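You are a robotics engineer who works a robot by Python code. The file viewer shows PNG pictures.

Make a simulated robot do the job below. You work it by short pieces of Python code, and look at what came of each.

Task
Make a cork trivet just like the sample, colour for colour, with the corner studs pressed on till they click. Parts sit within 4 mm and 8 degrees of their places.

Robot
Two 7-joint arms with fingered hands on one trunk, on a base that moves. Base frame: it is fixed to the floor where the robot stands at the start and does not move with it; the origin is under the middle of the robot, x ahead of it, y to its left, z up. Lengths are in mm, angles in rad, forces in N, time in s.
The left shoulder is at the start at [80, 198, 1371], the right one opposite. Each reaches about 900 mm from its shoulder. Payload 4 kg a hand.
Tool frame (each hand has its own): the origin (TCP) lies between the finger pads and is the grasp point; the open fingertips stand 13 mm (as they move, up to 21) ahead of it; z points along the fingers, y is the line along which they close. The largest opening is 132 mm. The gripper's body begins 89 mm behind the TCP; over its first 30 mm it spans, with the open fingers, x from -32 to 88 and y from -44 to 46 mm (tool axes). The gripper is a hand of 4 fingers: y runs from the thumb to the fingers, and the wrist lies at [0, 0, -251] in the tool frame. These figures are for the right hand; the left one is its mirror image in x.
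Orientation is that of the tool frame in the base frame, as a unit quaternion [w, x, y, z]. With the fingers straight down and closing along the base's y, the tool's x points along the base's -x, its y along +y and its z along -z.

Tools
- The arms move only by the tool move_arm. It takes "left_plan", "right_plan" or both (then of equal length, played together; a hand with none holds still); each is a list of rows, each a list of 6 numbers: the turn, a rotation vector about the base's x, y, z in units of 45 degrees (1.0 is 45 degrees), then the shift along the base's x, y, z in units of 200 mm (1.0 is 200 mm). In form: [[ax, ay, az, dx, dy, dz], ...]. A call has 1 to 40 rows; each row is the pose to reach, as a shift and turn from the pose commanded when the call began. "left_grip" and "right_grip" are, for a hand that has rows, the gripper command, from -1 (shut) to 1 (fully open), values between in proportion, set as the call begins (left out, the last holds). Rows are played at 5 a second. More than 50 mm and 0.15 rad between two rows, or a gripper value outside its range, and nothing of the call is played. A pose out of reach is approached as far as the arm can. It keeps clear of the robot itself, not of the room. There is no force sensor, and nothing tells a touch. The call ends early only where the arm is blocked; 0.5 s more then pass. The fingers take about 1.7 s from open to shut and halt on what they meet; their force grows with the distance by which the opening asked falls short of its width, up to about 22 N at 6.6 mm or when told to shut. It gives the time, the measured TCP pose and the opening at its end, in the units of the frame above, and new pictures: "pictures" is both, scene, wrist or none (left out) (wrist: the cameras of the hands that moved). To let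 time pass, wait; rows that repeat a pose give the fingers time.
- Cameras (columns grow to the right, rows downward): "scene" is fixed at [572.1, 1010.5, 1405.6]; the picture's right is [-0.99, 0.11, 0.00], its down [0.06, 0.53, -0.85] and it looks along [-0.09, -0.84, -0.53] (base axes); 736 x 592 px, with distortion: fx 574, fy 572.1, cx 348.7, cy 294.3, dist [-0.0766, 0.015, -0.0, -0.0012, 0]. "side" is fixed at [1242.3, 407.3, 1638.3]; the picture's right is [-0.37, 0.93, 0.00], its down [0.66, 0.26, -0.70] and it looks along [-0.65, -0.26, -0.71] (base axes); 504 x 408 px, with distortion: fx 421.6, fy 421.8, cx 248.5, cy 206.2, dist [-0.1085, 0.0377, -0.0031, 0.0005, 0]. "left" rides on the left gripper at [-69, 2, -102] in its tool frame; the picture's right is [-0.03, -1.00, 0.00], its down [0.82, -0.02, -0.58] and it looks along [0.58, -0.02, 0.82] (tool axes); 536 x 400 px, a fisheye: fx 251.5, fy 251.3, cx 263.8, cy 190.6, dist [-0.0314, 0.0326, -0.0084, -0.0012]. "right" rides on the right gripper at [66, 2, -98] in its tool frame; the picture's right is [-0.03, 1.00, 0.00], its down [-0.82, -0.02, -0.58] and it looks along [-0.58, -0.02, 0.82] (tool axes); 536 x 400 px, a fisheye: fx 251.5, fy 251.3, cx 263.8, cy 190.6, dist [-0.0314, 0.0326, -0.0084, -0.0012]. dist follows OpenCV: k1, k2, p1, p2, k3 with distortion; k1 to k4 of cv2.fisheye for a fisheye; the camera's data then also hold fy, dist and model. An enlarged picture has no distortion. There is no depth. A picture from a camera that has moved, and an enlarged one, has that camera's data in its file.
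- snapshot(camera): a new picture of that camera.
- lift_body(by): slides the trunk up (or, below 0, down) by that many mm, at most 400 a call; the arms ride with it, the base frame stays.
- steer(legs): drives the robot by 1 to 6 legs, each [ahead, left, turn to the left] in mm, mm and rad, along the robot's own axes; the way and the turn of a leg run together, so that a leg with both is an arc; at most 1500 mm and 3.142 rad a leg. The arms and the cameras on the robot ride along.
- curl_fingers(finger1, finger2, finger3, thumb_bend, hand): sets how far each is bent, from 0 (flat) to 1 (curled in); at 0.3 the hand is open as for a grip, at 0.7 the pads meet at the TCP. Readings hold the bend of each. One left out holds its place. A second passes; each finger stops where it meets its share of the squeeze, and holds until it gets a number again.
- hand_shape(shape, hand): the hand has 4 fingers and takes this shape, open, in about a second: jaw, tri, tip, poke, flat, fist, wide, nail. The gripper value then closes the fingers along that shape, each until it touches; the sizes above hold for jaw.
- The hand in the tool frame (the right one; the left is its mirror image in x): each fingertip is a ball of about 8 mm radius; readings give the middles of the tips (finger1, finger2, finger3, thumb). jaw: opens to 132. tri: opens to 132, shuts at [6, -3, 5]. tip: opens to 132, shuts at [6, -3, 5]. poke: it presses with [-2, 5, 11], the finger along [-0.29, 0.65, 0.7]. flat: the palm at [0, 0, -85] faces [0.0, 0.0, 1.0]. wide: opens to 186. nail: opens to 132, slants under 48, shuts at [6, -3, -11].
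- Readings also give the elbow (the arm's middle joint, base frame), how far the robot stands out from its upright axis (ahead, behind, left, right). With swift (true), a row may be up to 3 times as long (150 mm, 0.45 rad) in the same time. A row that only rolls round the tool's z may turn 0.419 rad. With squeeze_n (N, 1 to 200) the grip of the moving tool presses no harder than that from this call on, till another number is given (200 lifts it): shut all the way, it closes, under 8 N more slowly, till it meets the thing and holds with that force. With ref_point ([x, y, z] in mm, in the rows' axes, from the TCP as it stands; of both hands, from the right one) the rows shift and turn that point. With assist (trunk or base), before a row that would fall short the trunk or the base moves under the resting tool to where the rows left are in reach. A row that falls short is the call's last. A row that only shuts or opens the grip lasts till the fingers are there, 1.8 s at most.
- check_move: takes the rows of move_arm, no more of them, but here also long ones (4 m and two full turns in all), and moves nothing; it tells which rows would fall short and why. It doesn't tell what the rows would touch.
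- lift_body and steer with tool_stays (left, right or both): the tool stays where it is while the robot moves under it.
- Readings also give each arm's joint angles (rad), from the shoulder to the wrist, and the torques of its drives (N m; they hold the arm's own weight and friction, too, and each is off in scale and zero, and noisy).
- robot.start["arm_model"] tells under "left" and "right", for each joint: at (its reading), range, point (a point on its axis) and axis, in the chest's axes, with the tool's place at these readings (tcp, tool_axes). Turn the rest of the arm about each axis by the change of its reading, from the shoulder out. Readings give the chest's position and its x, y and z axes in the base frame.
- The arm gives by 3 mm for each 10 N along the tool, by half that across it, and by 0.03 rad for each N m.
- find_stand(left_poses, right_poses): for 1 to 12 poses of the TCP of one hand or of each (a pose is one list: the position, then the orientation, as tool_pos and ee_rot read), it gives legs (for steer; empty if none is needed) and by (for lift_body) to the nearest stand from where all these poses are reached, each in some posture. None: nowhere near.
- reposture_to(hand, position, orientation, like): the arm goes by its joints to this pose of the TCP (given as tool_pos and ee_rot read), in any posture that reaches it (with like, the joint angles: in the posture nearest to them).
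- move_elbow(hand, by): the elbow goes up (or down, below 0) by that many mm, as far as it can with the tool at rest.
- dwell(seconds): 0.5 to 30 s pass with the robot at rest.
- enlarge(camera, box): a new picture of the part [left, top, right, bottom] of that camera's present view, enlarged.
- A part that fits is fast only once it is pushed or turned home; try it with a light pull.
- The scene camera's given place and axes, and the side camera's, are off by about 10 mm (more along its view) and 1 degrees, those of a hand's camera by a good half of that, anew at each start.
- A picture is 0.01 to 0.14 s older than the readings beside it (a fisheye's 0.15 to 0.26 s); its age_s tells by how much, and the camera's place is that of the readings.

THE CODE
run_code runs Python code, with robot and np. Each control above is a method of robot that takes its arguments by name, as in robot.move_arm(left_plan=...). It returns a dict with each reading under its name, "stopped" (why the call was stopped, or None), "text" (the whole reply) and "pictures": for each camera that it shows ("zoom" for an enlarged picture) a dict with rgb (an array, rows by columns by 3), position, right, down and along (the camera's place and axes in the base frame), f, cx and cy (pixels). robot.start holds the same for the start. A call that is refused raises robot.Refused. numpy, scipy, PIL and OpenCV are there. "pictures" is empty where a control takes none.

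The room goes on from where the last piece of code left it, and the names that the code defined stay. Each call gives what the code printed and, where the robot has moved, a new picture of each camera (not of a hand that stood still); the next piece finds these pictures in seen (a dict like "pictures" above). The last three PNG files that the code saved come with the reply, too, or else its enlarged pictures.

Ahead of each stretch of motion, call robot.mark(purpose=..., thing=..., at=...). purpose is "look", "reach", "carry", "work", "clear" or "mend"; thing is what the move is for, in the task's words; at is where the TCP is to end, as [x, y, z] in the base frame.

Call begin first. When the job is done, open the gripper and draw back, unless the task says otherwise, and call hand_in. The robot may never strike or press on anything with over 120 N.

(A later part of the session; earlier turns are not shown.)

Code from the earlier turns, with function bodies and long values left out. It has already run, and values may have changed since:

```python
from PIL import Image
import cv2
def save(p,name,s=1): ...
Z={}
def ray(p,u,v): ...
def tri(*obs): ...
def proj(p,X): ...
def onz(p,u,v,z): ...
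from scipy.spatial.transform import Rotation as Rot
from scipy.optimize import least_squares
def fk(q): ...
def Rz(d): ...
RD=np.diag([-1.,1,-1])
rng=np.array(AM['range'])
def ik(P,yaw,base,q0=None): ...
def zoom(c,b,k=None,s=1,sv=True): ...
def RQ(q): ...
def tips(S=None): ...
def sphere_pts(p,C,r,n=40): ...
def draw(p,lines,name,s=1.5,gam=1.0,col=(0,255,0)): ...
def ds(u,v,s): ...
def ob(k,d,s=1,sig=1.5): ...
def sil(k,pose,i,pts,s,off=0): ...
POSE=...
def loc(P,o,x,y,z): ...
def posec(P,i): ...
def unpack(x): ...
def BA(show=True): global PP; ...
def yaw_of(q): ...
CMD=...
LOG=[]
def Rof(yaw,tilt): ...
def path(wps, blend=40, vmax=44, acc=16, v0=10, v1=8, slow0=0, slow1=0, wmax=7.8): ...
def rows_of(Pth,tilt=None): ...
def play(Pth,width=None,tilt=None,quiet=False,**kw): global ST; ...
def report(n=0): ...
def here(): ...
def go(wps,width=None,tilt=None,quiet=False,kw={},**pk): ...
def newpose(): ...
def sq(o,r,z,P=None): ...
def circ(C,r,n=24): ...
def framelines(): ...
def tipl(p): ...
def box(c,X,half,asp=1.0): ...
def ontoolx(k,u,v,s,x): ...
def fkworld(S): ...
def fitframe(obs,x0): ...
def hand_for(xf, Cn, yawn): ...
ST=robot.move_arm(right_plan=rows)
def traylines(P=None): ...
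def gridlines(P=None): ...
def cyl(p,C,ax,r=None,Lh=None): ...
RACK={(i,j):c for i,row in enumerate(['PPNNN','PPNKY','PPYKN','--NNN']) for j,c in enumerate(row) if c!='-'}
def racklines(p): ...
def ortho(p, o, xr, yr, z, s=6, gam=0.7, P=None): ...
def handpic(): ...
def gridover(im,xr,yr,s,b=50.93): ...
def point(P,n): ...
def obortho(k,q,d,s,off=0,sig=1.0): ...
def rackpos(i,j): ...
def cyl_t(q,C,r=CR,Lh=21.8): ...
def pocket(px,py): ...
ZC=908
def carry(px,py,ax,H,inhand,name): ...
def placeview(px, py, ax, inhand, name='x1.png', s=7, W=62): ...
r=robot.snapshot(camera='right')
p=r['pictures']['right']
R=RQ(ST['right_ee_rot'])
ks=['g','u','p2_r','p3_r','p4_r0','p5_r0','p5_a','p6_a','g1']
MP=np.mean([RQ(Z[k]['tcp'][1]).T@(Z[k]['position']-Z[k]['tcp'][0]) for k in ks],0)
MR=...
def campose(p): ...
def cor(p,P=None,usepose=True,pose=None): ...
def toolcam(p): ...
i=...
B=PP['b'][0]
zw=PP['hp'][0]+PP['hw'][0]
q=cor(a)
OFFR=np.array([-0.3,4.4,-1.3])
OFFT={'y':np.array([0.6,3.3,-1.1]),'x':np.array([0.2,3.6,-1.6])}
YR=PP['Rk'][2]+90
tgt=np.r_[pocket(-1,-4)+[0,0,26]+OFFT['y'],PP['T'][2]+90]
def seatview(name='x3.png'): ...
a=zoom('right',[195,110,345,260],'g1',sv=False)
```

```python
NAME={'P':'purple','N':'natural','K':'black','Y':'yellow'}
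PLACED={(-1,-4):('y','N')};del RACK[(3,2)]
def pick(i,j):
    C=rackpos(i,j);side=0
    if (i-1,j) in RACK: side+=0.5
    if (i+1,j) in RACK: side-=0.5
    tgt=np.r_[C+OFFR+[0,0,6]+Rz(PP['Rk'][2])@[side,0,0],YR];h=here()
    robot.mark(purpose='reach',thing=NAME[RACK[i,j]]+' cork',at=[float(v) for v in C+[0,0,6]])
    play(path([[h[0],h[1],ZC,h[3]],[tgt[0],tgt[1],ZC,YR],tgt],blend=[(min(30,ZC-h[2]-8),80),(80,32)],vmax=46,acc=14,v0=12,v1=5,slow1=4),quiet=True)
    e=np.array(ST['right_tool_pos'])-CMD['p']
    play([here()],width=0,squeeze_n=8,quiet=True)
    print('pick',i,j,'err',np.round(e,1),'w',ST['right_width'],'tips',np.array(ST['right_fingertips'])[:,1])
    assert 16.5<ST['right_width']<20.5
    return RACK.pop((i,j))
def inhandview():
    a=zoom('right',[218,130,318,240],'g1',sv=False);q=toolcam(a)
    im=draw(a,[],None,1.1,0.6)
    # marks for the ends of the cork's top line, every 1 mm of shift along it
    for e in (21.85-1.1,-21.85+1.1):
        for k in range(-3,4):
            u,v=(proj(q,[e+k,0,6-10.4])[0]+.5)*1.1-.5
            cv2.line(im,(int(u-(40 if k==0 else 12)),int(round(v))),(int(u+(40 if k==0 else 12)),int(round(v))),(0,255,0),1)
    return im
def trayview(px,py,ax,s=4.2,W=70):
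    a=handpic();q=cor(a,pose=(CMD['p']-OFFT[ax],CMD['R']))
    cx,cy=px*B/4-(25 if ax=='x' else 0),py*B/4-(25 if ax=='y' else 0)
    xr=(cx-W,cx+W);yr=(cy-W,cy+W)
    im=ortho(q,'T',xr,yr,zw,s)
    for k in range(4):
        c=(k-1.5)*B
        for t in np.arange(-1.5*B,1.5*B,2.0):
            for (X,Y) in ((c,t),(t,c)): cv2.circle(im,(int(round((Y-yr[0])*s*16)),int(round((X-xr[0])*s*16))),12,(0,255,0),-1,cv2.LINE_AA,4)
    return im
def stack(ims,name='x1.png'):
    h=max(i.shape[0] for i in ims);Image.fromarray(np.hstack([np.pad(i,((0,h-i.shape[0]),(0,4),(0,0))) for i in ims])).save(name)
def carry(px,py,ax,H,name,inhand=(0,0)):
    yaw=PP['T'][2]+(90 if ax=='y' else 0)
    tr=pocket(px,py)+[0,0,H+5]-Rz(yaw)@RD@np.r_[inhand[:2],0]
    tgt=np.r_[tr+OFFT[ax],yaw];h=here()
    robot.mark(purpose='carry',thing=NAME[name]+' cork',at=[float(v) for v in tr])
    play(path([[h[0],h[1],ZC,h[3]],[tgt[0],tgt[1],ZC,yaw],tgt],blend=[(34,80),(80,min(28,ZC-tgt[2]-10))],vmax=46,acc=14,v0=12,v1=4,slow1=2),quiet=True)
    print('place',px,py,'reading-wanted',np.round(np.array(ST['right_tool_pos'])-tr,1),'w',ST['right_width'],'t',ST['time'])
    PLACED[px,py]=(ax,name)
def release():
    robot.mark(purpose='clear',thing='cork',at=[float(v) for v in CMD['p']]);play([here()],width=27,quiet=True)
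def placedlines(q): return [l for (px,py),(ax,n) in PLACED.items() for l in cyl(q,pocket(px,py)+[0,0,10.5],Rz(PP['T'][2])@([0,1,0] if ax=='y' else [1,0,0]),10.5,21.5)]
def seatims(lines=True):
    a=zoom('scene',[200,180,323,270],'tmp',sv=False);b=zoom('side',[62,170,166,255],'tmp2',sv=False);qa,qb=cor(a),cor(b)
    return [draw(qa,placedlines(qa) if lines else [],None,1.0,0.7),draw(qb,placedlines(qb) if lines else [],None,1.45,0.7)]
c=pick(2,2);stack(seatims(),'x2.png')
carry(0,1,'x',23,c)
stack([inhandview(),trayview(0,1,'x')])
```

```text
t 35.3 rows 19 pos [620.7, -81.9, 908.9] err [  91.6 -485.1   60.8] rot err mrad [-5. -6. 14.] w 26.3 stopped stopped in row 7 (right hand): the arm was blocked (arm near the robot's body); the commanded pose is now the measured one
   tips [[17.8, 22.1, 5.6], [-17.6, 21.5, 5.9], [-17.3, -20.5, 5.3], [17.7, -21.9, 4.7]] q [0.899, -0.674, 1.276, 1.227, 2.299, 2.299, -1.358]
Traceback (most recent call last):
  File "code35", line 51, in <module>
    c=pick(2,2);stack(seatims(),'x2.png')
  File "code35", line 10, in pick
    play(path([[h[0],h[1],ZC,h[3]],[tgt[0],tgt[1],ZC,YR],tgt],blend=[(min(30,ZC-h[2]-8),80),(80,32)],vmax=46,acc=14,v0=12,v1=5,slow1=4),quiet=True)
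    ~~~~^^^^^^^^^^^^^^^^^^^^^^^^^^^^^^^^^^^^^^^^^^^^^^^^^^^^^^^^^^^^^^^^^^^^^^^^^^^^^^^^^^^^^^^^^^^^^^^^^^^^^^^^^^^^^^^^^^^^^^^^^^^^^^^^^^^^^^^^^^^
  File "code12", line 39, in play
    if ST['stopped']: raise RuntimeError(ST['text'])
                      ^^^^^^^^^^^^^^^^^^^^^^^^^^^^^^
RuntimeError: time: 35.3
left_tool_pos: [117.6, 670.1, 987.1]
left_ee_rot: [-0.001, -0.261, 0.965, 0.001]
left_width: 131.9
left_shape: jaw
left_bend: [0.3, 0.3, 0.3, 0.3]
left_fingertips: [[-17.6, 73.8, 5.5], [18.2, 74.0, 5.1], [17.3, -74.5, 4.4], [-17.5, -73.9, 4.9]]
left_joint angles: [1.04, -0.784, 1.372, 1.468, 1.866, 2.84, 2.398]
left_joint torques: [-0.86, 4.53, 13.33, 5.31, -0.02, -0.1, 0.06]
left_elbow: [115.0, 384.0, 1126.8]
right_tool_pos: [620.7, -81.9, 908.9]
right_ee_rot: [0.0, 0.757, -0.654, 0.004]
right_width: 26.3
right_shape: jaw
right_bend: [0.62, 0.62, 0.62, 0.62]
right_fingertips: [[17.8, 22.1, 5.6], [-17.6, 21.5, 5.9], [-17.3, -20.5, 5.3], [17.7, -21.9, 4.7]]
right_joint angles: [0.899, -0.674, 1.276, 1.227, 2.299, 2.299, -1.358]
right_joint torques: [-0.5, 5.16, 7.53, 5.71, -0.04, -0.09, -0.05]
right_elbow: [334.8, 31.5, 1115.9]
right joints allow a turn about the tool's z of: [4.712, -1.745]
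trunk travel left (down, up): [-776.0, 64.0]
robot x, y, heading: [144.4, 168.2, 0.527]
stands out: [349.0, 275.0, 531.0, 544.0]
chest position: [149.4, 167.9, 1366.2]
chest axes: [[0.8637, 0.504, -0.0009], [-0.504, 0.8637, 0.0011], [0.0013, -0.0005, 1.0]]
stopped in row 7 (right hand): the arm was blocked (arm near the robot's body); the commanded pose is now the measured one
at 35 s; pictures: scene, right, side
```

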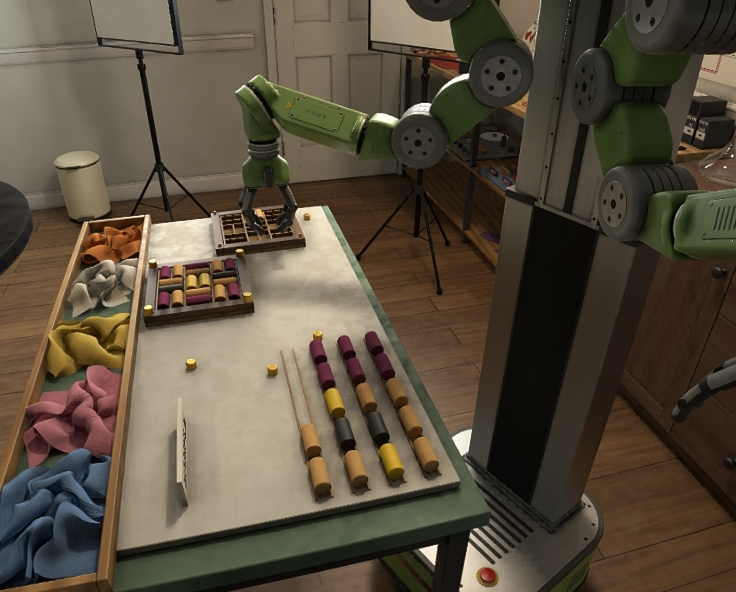

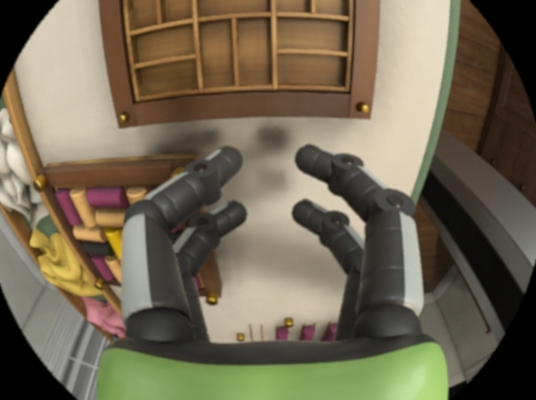

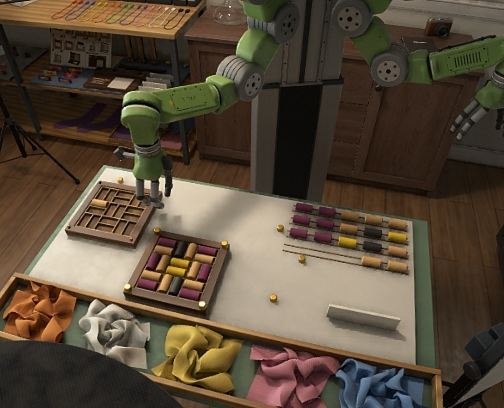

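```python
def resync():
    R=RQ(ST['right_ee_rot']);M=R@RD.T;z=M[:,2];tilt=np.array([-z[1],z[0]])
    CMD.update(p=np.array(ST['right_tool_pos'],float),R=R,yaw=yaw_of(ST['right_ee_rot']),tilt=tilt)
resync();print(CMD['p'],CMD['yaw'],CMD['tilt'])
_,_,pts=fk(ST['right_joint angles']);print(np.array(pts))
base=(149.4,167.9,30.2,1366.2)
def fam(P,yaw):
    p=Rz(-base[2])@(np.array(P)-[base[0],base[1],base[3]]);Rt=Rz(yaw-base[2])@RD
    for j3 in (0.0,0.3,0.6,0.9,1.2,1.5):
        def f(q):
            a,R,_=fk(q);return np.r_[a-p,300*Rot.from_matrix(R@Rt.T).as_rotvec(),300*(q[2]-j3)]
        s=least_squares(f,np.array(ST['right_joint angles']),bounds=(rng[:,0],rng[:,1]));pts=fk(s.x)[2]
        print('  ',s.x,round(np.linalg.norm(s.fun),1),'j3 at',pts[2].round(),'elbow',pts[3].round())
for P,y in [([610,-20,908],98),([557,-124,880],8),([597,-142,880],8),([452,265,880],98)]: print(P);fam(P,y)
def chk(wps,**k): print(robot.check_move(right_plan=rows_of(path(wps,**k),[0,0])[0])['text'].split('right fingertips')[0])
C=rackpos(2,2)
chk([[C[0],C[1],908,97.5]]);chk([[680,80,908,97.5],[C[0],C[1],908,97.5]],blend=200)
chk([[557,-124,908,8],[557,-124,875,8]]);chk([[597,-142,908,8],[597,-142,875,8]]);chk([[594,-207,908,98],[594,-207,870,98]]);chk([[538,-262,908,8],[538,-262,850,8]])
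```

```text
[620.7 -81.9 908.9] 98.3492231146081 [-0.01 -0.01]
[[  78.7  -198.4   100.1 ]
 [  78.83 -198.34    0.1 ]
 [  13.68 -116.31 -131.15]
 [  91.45 -213.93 -249.12]
 [ 156.   -294.93 -259.  ]
 [ 280.82 -452.02 -206.03]
 [ 281.01 -452.49 -276.03]]
[610, -20, 908]
   [ 0.72 -0.09  0.    2.17  1.84  2.86 -1.63] 13.6 j3 at [  68. -189. -167.] elbow [  85. -203. -338.]
   [ 0.72 -0.23  0.3   2.    1.84  2.86 -1.63] 7.0 j3 at [  50. -173. -163.] elbow [  86. -205. -328.]
   [ 0.72 -0.38  0.6   1.82  1.93  2.77 -1.54] 0.0 j3 at [  32. -157. -156.] elbow [  86. -204. -312.]
   [ 0.72 -0.56  0.9   1.61  2.11  2.56 -1.36] 0.0 j3 at [  12. -140. -143.] elbow [  80. -199. -288.]
   [ 0.72 -0.73  1.2   1.39  2.26  2.36 -1.21] 0.0 j3 at [  -6. -124. -125.] elbow [  75. -195. -258.]
   [ 0.72 -0.91  1.5   1.15  2.39  2.16 -1.08] 0.0 j3 at [ -21. -111. -103.] elbow [  72. -192. -222.]
[557, -124, 880]
   [ 1.12 -0.11  0.    2.14  1.95  2.75 -0.35] 0.0 j3 at [  71. -182. -167.] elbow [  79. -197. -338.]
   [ 1.12 -0.27  0.3   1.97  2.03  2.66 -0.27] 0.0 j3 at [  59. -158. -162.] elbow [  77. -194. -329.]
   [ 1.12 -0.44  0.6   1.78  2.14  2.53 -0.16] 0.0 j3 at [  48. -134. -152.] elbow [  75. -190. -312.]
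   [ 1.12 -0.61  0.9   1.57  2.25  2.37 -0.05] 0.0 j3 at [  37. -112. -137.] elbow [  73. -185. -288.]
   [ 1.12 -0.79  1.2   1.35  2.36  2.2   0.06] 0.0 j3 at [  27.  -92. -119.] elbow [  71. -182. -258.]
   [ 1.12 -0.95  1.5   1.1   2.47  2.02  0.17] 0.0 j3 at [ 19. -75. -97.] elbow [  71. -182. -222.]
[597, -142, 880]
   [ 1.09  0.02  0.    2.01  1.97  2.72 -0.31] 0.0 j3 at [  80. -201. -168.] elbow [  98. -235. -335.]
   [ 1.09 -0.14  0.3   1.83  2.04  2.64 -0.23] 0.0 j3 at [  68. -177. -166.] elbow [  97. -232. -326.]
   [ 1.09 -0.3   0.6   1.64  2.14  2.51 -0.13] 0.0 j3 at [  56. -154. -160.] elbow [  95. -228. -310.]
   [ 1.09 -0.46  0.9   1.42  2.26  2.36 -0.02] 0.0 j3 at [  45. -132. -150.] elbow [  92. -224. -287.]
   [ 1.09 -0.62  1.2   1.18  2.37  2.2   0.09] 0.0 j3 at [  34. -112. -137.] elbow [  91. -221. -257.]
   [ 1.09 -0.76  1.5   0.9   2.47  2.02  0.19] 0.0 j3 at [  26.  -96. -122.] elbow [  90. -220. -221.]
[452, 265, 880]
   [-0.51 -0.18  0.    2.21  1.96  2.74 -0.29] 0.0 j3 at [  53. -213. -165.] elbow [  58. -210. -337.]
   [-0.51 -0.34  0.3   2.04  2.04  2.65 -0.21] 0.0 j3 at [  30. -226. -158.] elbow [  55. -212. -327.]
   [-0.51 -0.52  0.6   1.85  2.14  2.52 -0.1 ] 0.0 j3 at [   7. -239. -146.] elbow [  51. -214. -310.]
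   [-0.51 -0.69  0.9   1.65  2.26  2.36  0.02] 0.0 j3 at [ -15. -251. -129.] elbow [  46. -217. -286.]
   [-0.51 -0.88  1.2   1.43  2.37  2.19  0.13] 0.0 j3 at [ -33. -261. -108.] elbow [  43. -218. -255.]
   [-0.51 -1.06  1.5   1.19  2.48  2.01  0.23] 0.0 j3 at [ -48. -270.  -83.] elbow [  43. -219. -219.]
every row is in reach

every row is in reach

every row is in reach

every row is in reach

every row is in reach

every row is in reach
at 35 s; pictures: scene, side
```

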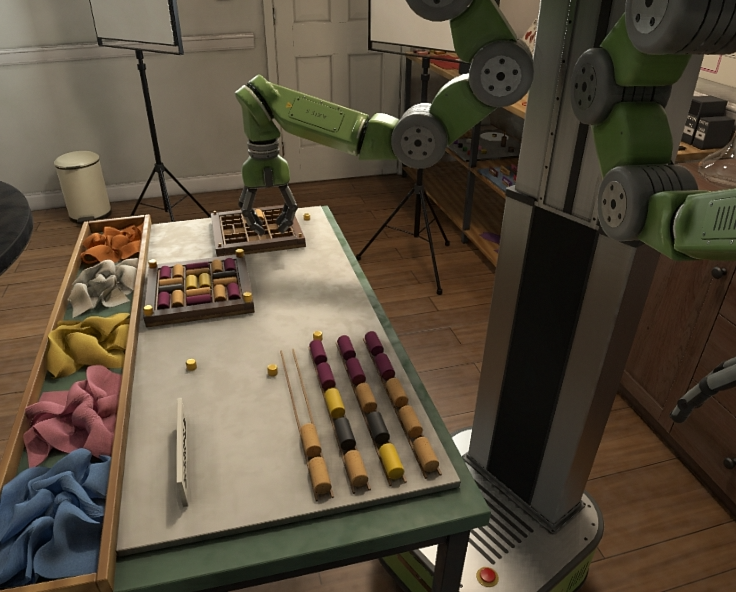

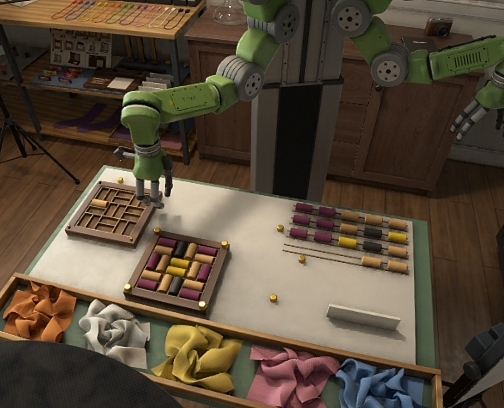

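```python
robot.mark(purpose='mend',thing='yellow cork',at=[float(v) for v in CMD['p']])
ST=robot.move_elbow(hand='right',by=-50);report();print(ST['right_elbow'],ST['chest position'],ST['chest axes'])
SH=np.array([318.,38.])
def via(a,b,rmin=385):
    # a point that bows the way out so that it passes the shoulder at about rmin
    a=np.array(a[:2],float);b=np.array(b[:2],float);d=b-a;t=np.clip((SH-a)@d/(d@d),0.3,0.7);m=a+t*d;r=np.linalg.norm(m-SH)
    rr=r+max(0,rmin-r)*1.45
    return SH+(m-SH)*rr/r,t
def transit(tgt,up,down,rmin=375,zc=None,**k):
    h=here();zc=zc or ZC;v,t=via(h,tgt,rmin)
    W=[[h[0],h[1],zc,h[3]],[v[0],v[1],zc,h[3]+(tgt[3]-h[3])*t],[tgt[0],tgt[1],zc,tgt[3]],tgt];bl=[(up,80),400,(80,down)]
    if zc-h[2]<3: W=W[1:];bl=bl[1:]
    return path(W,blend=bl,vmax=46,acc=14,v0=12,**k)
def pick(i,j,tilt=None):
    C=rackpos(i,j);side=0
    if (i-1,j) in RACK: side+=0.5
    if (i+1,j) in RACK: side-=0.5
    tgt=np.r_[C+OFFR+[0,0,6]+Rz(PP['Rk'][2])@[side,0,0],YR];h=here()
    robot.mark(purpose='reach',thing=NAME[RACK[i,j]]+' cork',at=[float(v) for v in C+[0,0,6]])
    play(transit(tgt,min(30,ZC-h[2]-8),32,v1=5,slow1=4),tilt=tilt,quiet=True)
    e=np.array(ST['right_tool_pos'])-C-[0,0,6]
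    play([here()],width=0,squeeze_n=8,quiet=True)
    print('pick',i,j,'reading-wanted',np.round(e,1),'w',ST['right_width'],'tips',np.array(ST['right_fingertips'])[:,1],'q',ST['right_joint angles'])
    assert 16.5<ST['right_width']<20.5
    return RACK.pop((i,j))
def carry(px,py,ax,H,name,inhand=(0,0)):
    yaw=PP['T'][2]+(90 if ax=='y' else 0)
    tr=pocket(px,py)+[0,0,H+5]-Rz(yaw)@RD@np.r_[inhand[:2],0]
    tgt=np.r_[tr+OFFT[ax],yaw];h=here()
    robot.mark(purpose='carry',thing=NAME[name]+' cork',at=[float(v) for v in tr])
    play(transit(tgt,34,min(28,ZC-tgt[2]-10),v1=4,slow1=2),quiet=True)
    print('place',px,py,'reading-wanted',np.round(np.array(ST['right_tool_pos'])-tr,1),'w',ST['right_width'],'t',ST['time'],'q',ST['right_joint angles'])
    PLACED[px,py]=(ax,name)
# the command was reset to the measured pose, so the old offset no longer holds: hover first
OFFR=np.array([0,0,-0.6]);C=rackpos(2,2);tgt=np.r_[C+OFFR+[0,0,6+24],YR]
Pth=transit(tgt,0,22,rmin=360,v1=5);print(np.linalg.norm(Pth[:,:2]-SH,axis=1).round())
robot.mark(purpose='reach',thing='yellow cork',at=[float(v) for v in C+[0,0,6]])
play(Pth,tilt=[0,0])
a=zoom('right',[170,30,380,240],'p8_a',sv=False);q=cor(a,pose=(CMD['p']-OFFR,CMD['R']));print(campose(a)[0]-CMD['p'])
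stack([draw(q,racklines(q),None,1.6,0.7),seatims()[0]])
```

```text
t 36.2 rows 0 pos [620.9, -80.3, 908.0] err [ 0.2  1.6 -0.9] rot err mrad [0. 0. 0.] w 26.3 stopped None
   tips [[17.8, 22.1, 5.6], [-17.6, 21.5, 5.9], [-17.3, -20.5, 5.3], [17.7, -21.9, 4.7]] q [0.899, -0.665, 1.264, 1.244, 2.281, 2.323, -1.374]
[335.6, 31.0, 1114.6] [146.7, 168.7, 1364.3] [[0.8637, 0.504, -0.0006], [-0.504, 0.8637, 0.0], [0.0006, 0.0003, 1.0]]
[327. 329. 335. 342. 349. 357. 363. 368. 371. 376. 385. 398. 412. 418. 418.]
t 40.3 rows 15 pos [527.6, 400.7, 872.1] err [-1.3  1.9 -0.7] rot err mrad [ 2. -1.  6.] w 26.3 stopped None
   tips [[17.8, 22.1, 5.6], [-17.6, 21.5, 5.9], [-17.3, -20.5, 5.3], [17.7, -21.9, 4.7]] q [-0.51, -0.098, 0.745, 1.168, 2.309, 2.288, 0.07]
[ 0.18  0.8  -0.31]
at 40 s; pictures: scene, right, side, x1.png
```

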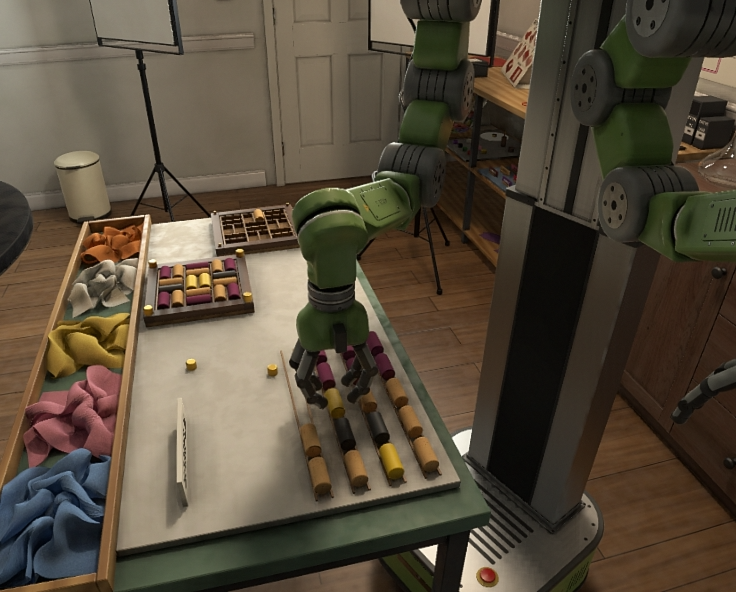

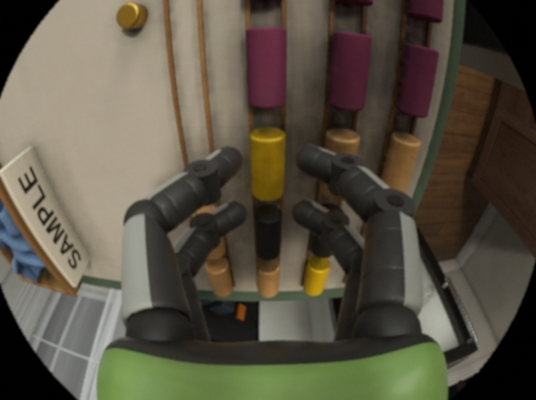

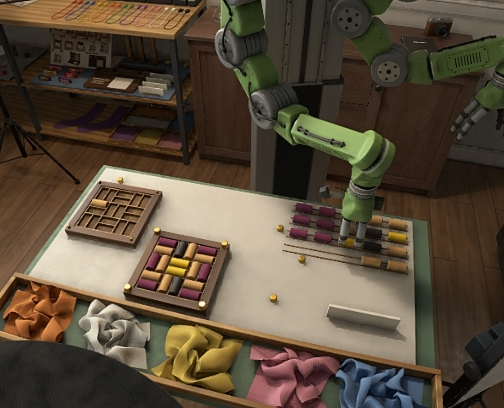

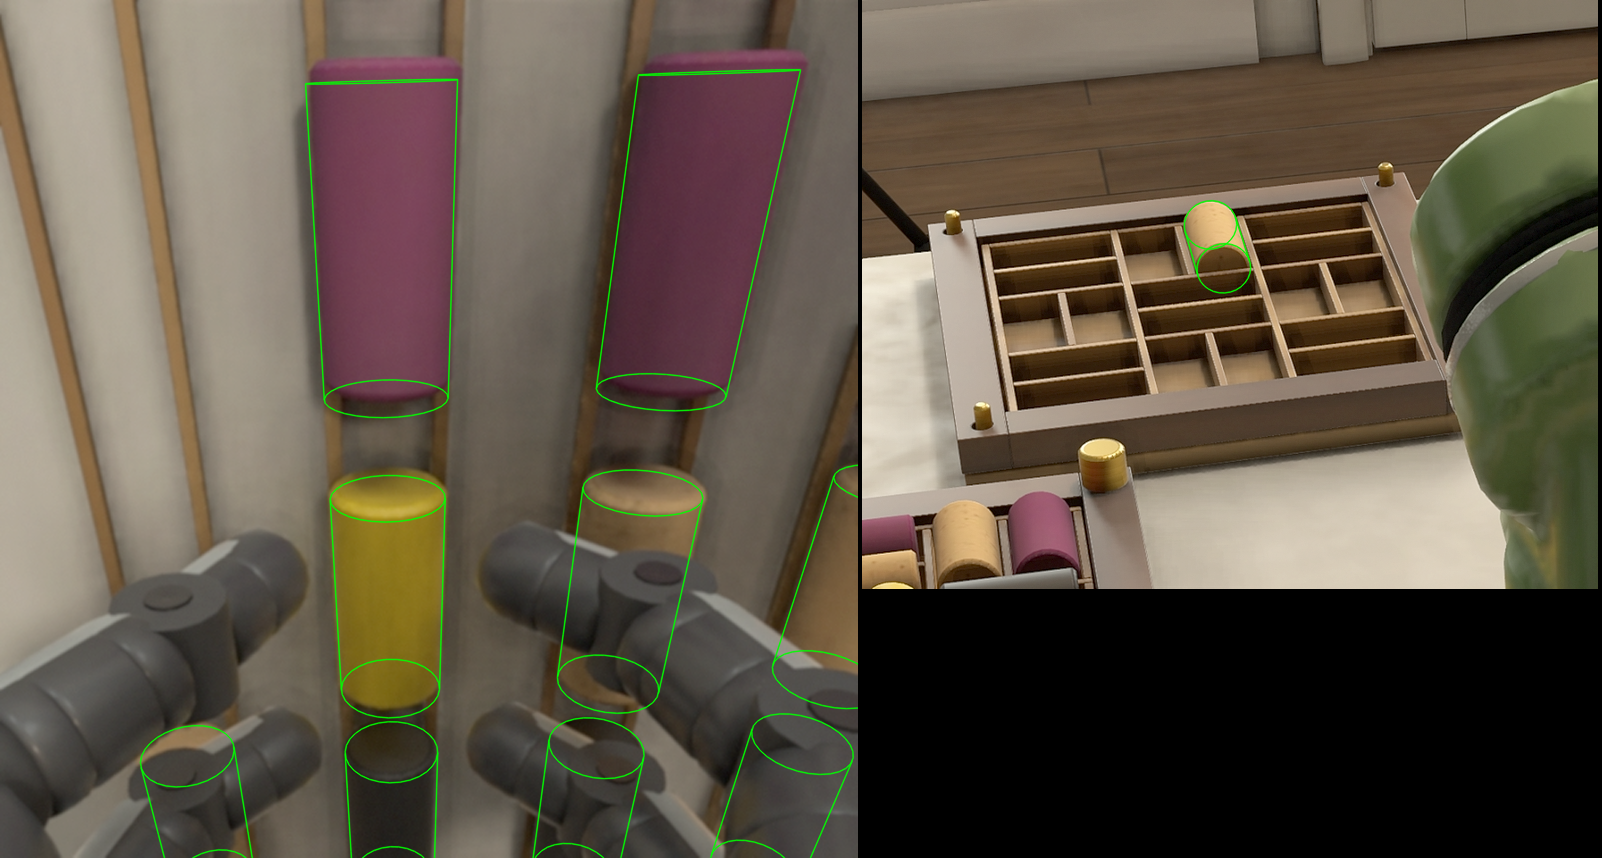

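```python
OFFR=np.array([0.3,-1.6,0.0]);OFFT={'y':np.array([1.0,-2.3,0.2]),'x':np.array([0.7,-2.0,-0.2])}
tgt=np.r_[C+OFFR+[0.4,0,6],YR]
go([[tgt[0],tgt[1],tgt[2]+16,YR],tgt],blend=6,vmax=12,v0=9,v1=5,quiet=True)
play([here()],width=0,squeeze_n=8)
assert 16.5<ST['right_width']<20.5
c=RACK.pop((2,2))
carry(0,1,'x',23,c)
stack([inhandview(),trayview(0,1,'x')])
```

```text
t 42.6 rows 1 pos [529.3, 397.3, 848.6] err [-0.3  0.1 -0.8] rot err mrad [ 2. -1.  6.] w 18.8 stopped None
   tips [[18.2, 16.1, 4.8], [-17.4, 15.7, 5.0], [-18.3, -15.9, 5.0], [18.5, -17.7, 5.7]] q [-0.506, -0.082, 0.679, 1.166, 2.367, 2.199, 0.122]
place 0 1 reading-wanted [ 0.1 -0.6  0.3] w 18.9 t 47.2 q [1.114, -0.138, 0.744, 1.211, 2.306, 2.288, 0.003]
at 47 s; pictures: scene, right, side, x1.png
```

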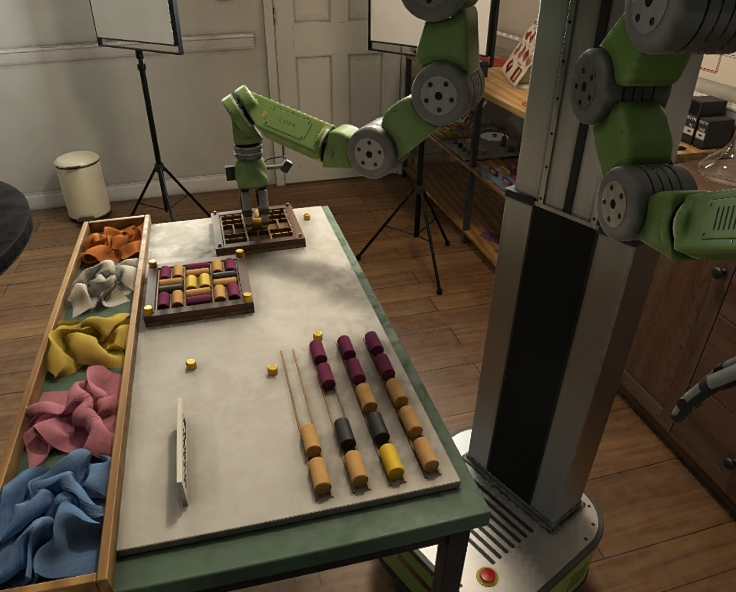

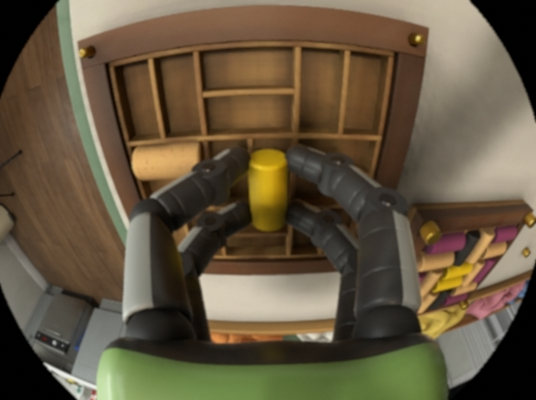

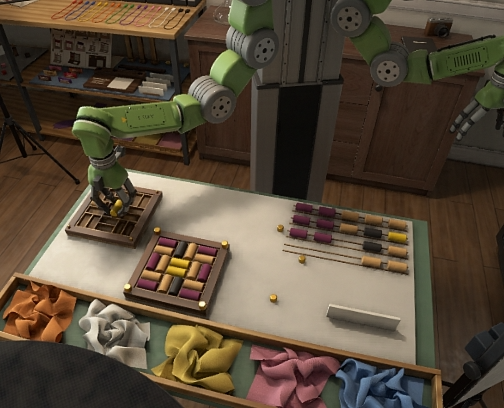

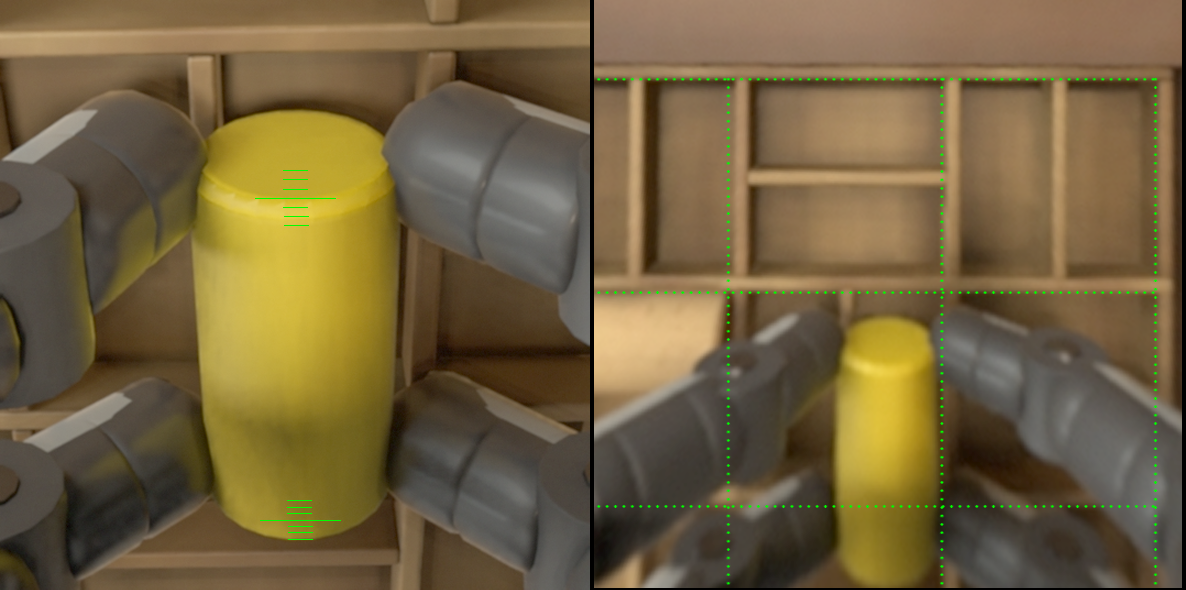

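```python
a0=trayview(0,1,'x')
ST=robot.dwell(seconds=0.5);report();print(campose(handpic())[0]-CMD['p'],ST['chest position'],ST['chest axes'])
stack([a0,trayview(0,1,'x')])
a=zoom('scene',[200,180,323,270],'tmp',sv=False);b=zoom('side',[80,170,164,238],'tmp2',sv=False);qa,qb=cor(a),cor(b)
Cc=pocket(0,1)+[0,0,22];ax=Rz(PP['T'][2])@[1,0,0]
stack([draw(qa,cyl(qa,Cc,ax)+traylines()[1:5],None,1.1,0.7),draw(qb,cyl(qb,Cc,ax)+traylines()[1:5],None,1.6,0.7)],'x2.png')
```

```text
t 47.7 rows 0 pos [655.1, -185.6, 869.8] err [-0.5  1.4  0.5] rot err mrad [-2.  2.  2.] w 18.9 stopped None
   tips [[18.2, 16.1, 4.8], [-17.4, 15.7, 5.0], [-18.3, -15.9, 5.0], [18.5, -17.7, 5.7]] q [1.114, -0.138, 0.742, 1.211, 2.306, 2.29, 0.003]
[-0.7  -0.34  1.7 ] [147.4, 168.2, 1366.3] [[0.8637, 0.504, -0.0008], [-0.504, 0.8637, 0.0006], [0.001, -0.0001, 1.0]]
at 48 s; pictures: scene, side, x1.png, x2.png
```

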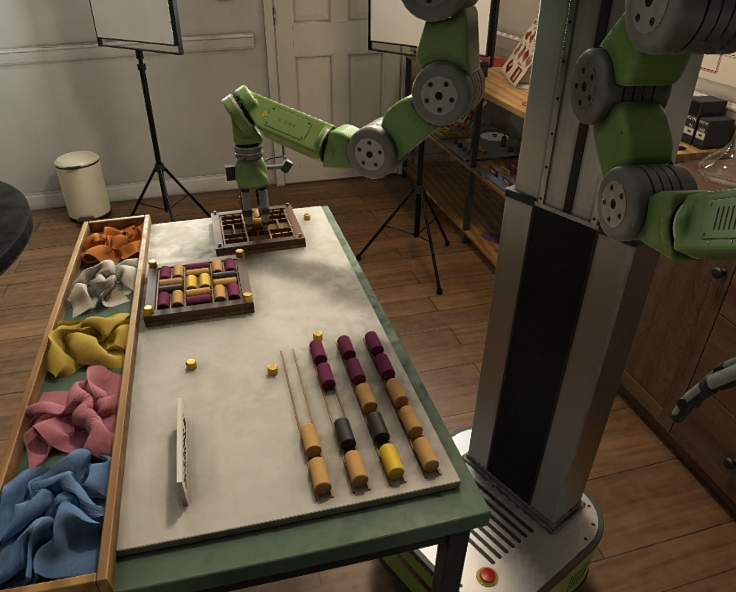

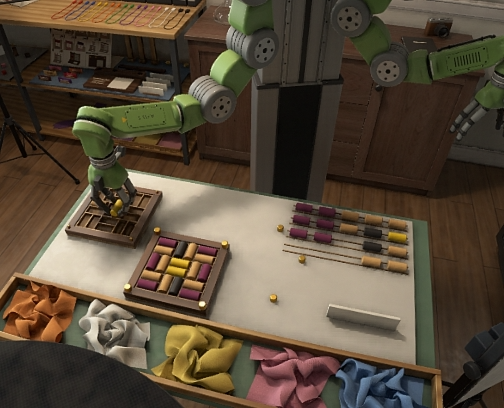

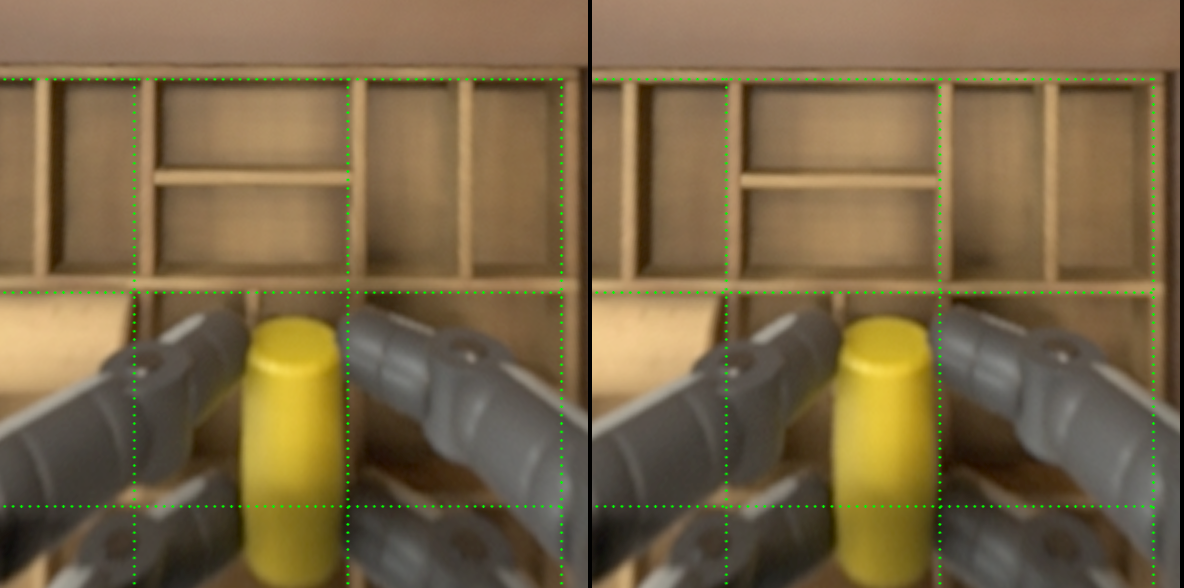

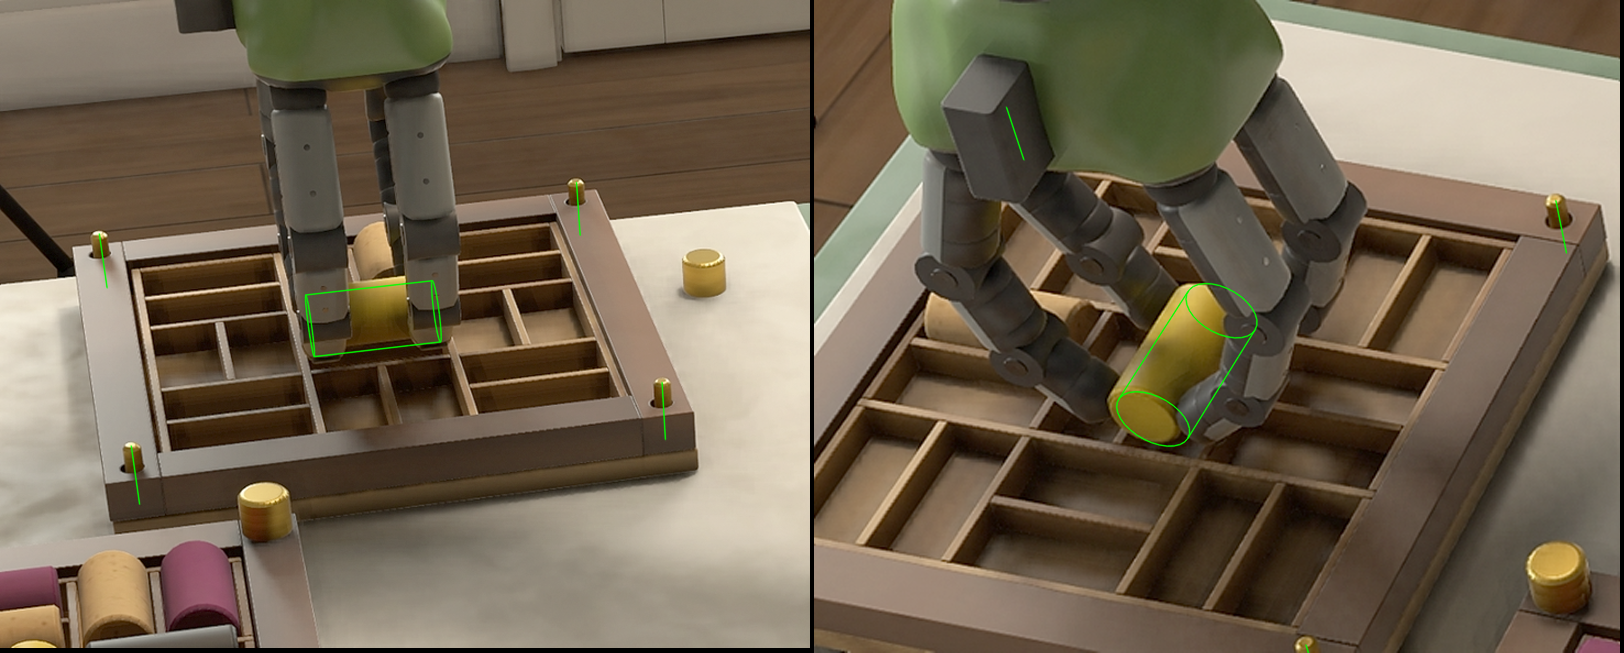

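```python
OFFR=np.array([0.3,0.0,-0.2]);OFFT={'y':np.array([0.7,-0.7,-1.0]),'x':np.array([0.5,-0.5,-1.3])}
yaw=PP['T'][2];tgt=np.r_[pocket(0,1)+[0,0,26.5]-Rz(yaw)@RD@[-1.8,0,0]+OFFT['x'],yaw];print(tgt-here())
robot.mark(purpose='carry',thing='yellow cork',at=[float(v) for v in tgt[:3]])
play([tgt],quiet=True);release()
tv=trayview(0,1,'x')
c=pick(3,3)
stack([tv,inhandview(),seatims()[1]])
```

```text
[-1.98  1.24 -2.6   0.  ]
pick 3 3 reading-wanted [-0.3  1.1 -0.3] w 18.3 tips [ 15.7  16.5 -15.4 -16.6] q [-0.513, 0.297, 0.431, 0.948, 2.443, 2.061, 0.216]
at 56 s; pictures: scene, right, side, x1.png
```

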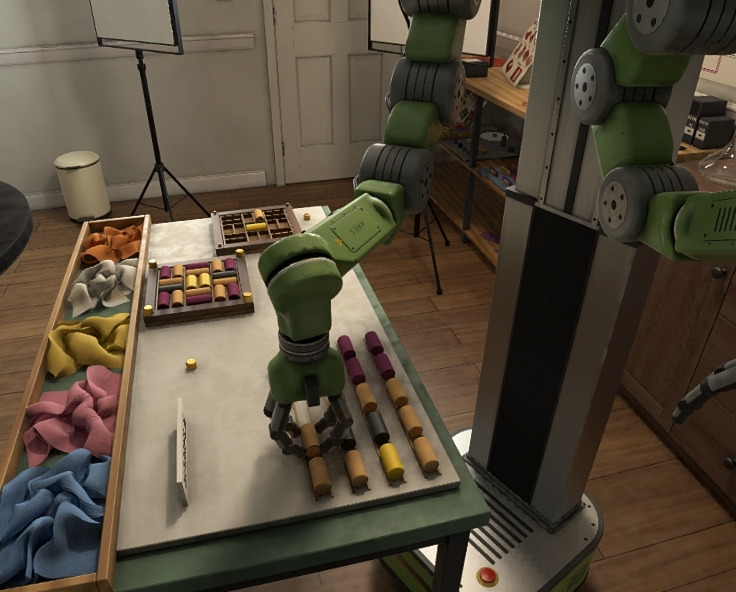

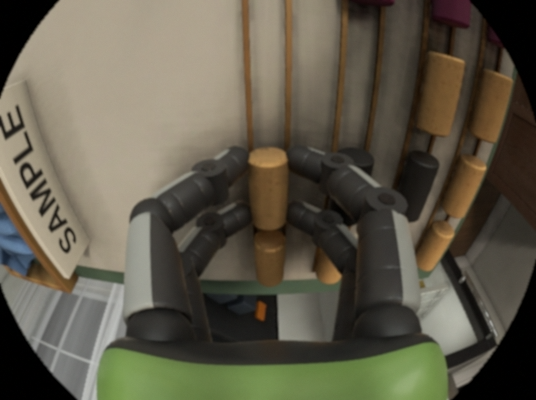

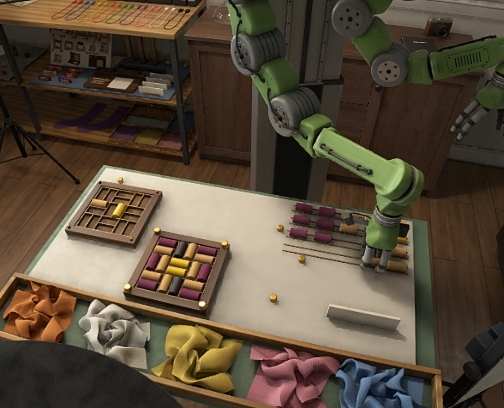

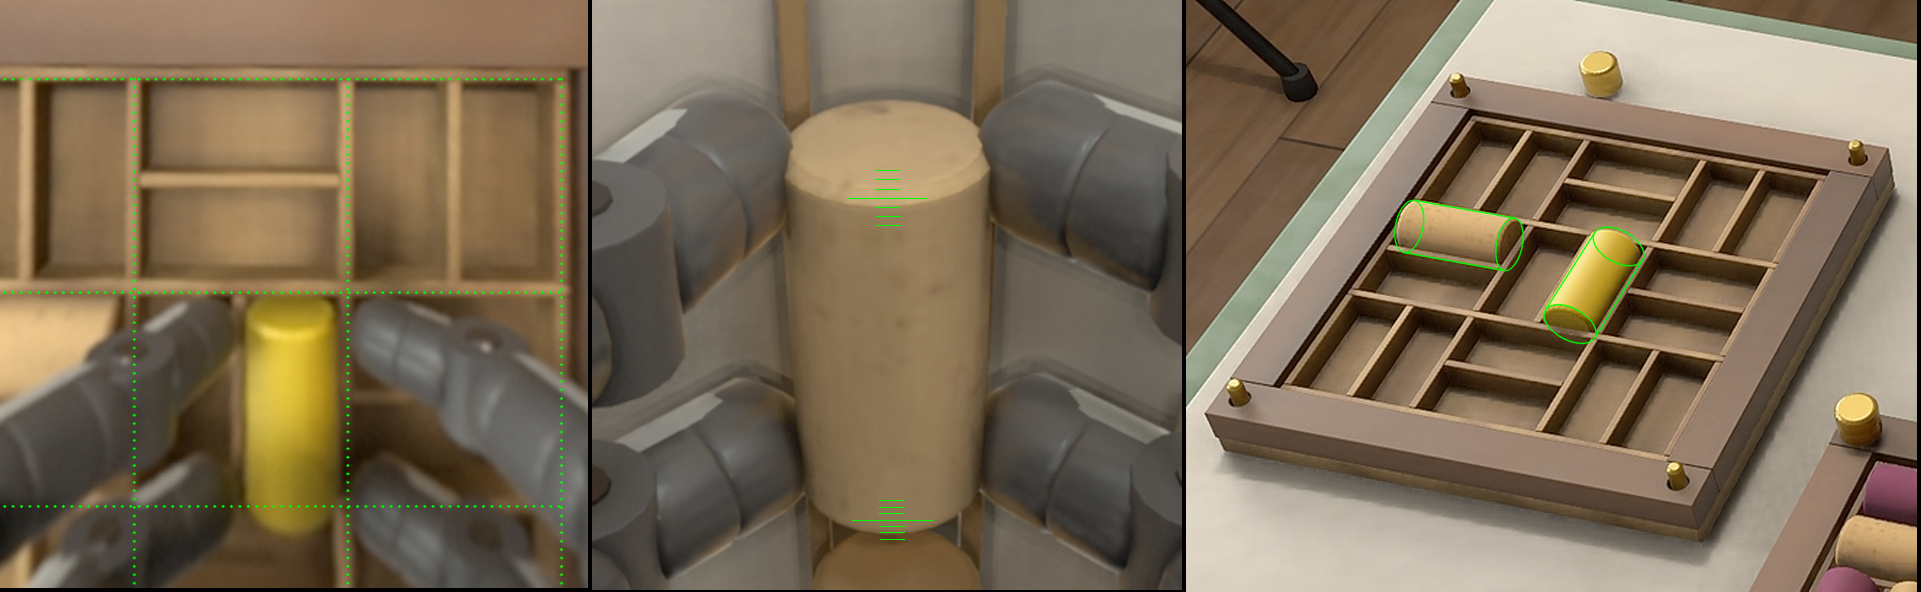

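```python
def xat(p,u,v,z=15.5):
    o,d=ray(toolcam(p),u,v);return (o+d*(z-o[2])/d[2])[0]
print('ref first cork',xat(Z['p7_a'],*ds(388,169,1.5)))
X0=xat(Z['p7_a'],*ds(388,169,1.5))-0.4
def inhand():
    a=zoom('right',[218,130,318,240],'g1',sv=False);q=toolcam(a)
    u=int(proj(q,[21,0,14])[0][0]);col=a['rgb'][30:150,u-12:u+13].astype(float).mean(1)
    lab=cv2.cvtColor(col[None].astype(np.float32)/255,cv2.COLOR_RGB2LAB)[0]*[0.7,1,1]
    g=np.array([np.linalg.norm(lab[k+1:k+6].mean(0)-lab[k-5:k].mean(0)) for k in range(5,len(lab)-6)])
    v=30+5+np.argmax(g);dx=xat(a,u,v)-X0;print('   in hand dx %.1f (edge %.0f, row %d)'%(dx,g.max(),v*1.1));return dx
dx=inhand()
OFFT['x'][0]=0.1
def cycle(px,py,ax,H,nxt):
    global c,dx
    assert abs(dx)<3.5
    carry(px,py,ax,H,c,(dx,0));release();tv=trayview(px,py,ax)
    if nxt is None: stack([tv,seatims()[1]]);return
    c=pick(*nxt);dx=inhand()
    stack([tv,inhandview(),seatims()[1]])
cycle(1,4,'y',21.5,(2,3))
```

```text
ref first cork 22.52243248948035
   in hand dx -1.0 (edge 17, row 100)
place 1 4 reading-wanted [-0.3 -0.3 -0.5] w 18.4 t 60.7 q [1.018, -0.272, 0.929, 1.114, 2.358, 2.208, -1.417]
pick 2 3 reading-wanted [ 0.6  0.1 -0.6] w 17.7 tips [ 16.9  17.  -15.5 -16.1] q [-0.59, 0.199, 0.435, 1.098, 2.393, 2.147, 0.244]
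   in hand dx -0.8 (edge 6, row 97)
at 68 s; pictures: scene, right, side, x1.png
```

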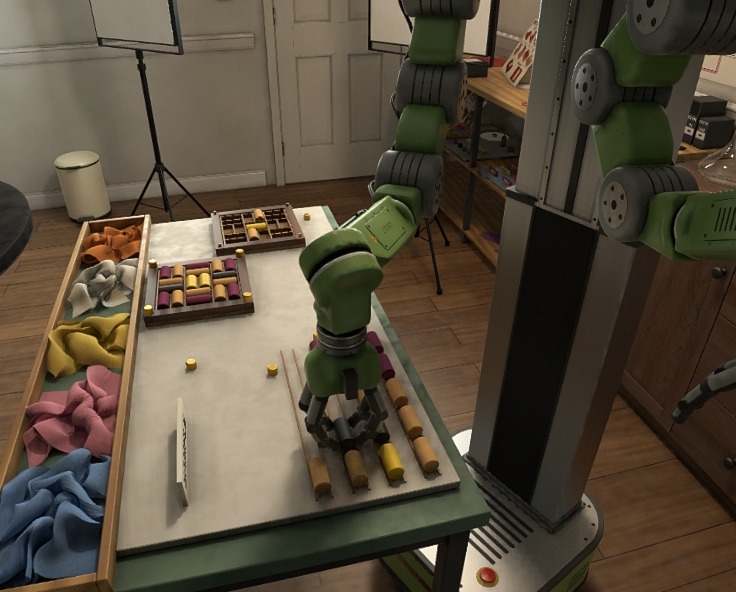

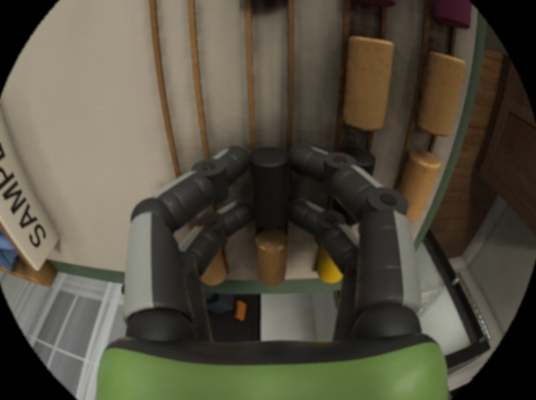

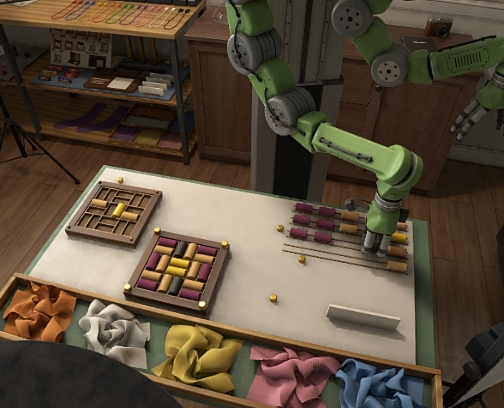

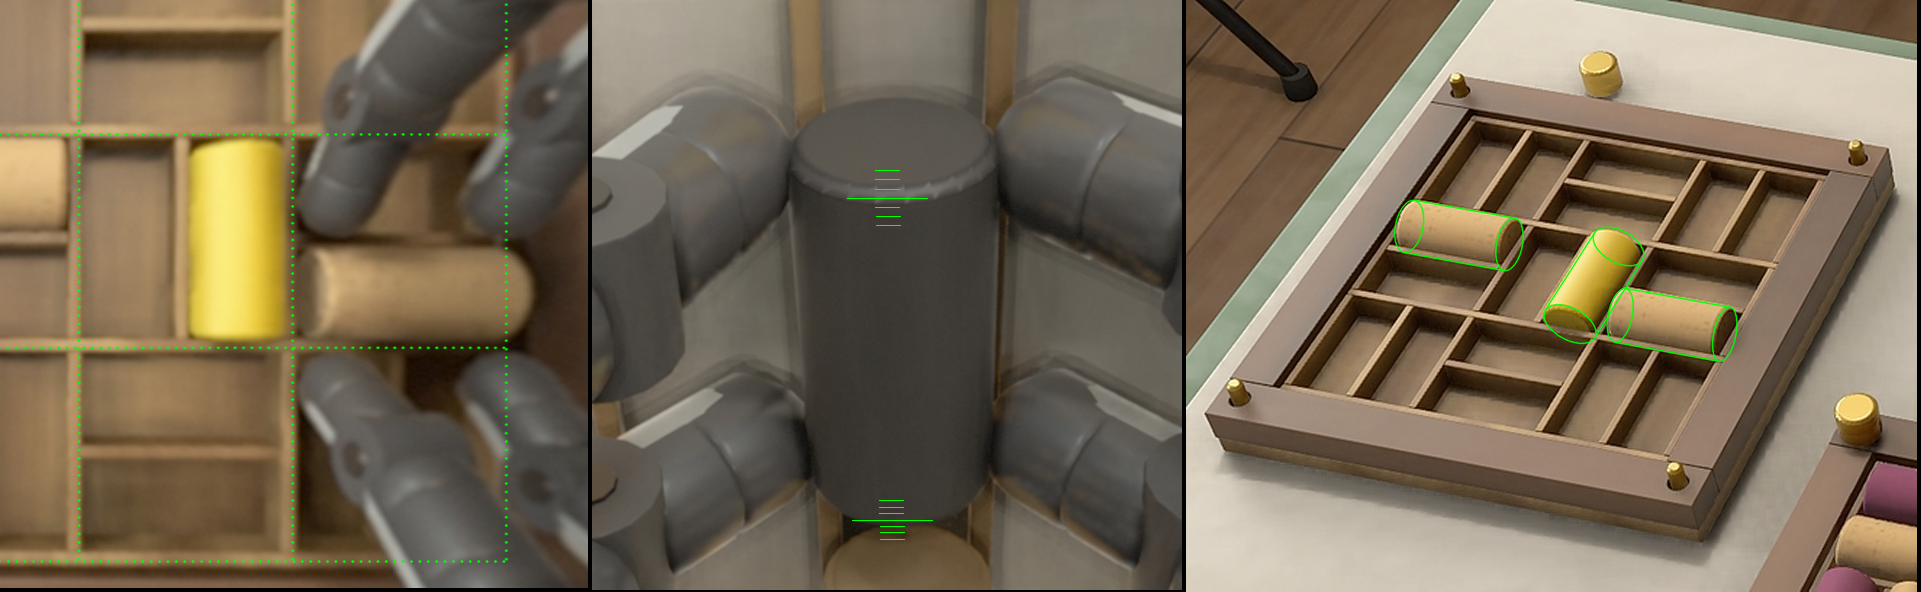

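```python
OFFT['y']=np.array([0.3,-1.1,-1.0]);dx=-0.5
cycle(-1,4,'y',30.5,None)
```

```text
place -1 4 reading-wanted [ 1.6 -0.3  0.4] w 17.6 t 72.9 q [1.058, -0.351, 0.949, 1.211, 2.316, 2.274, -1.501]
at 74 s; pictures: scene, right, side, x1.png
```

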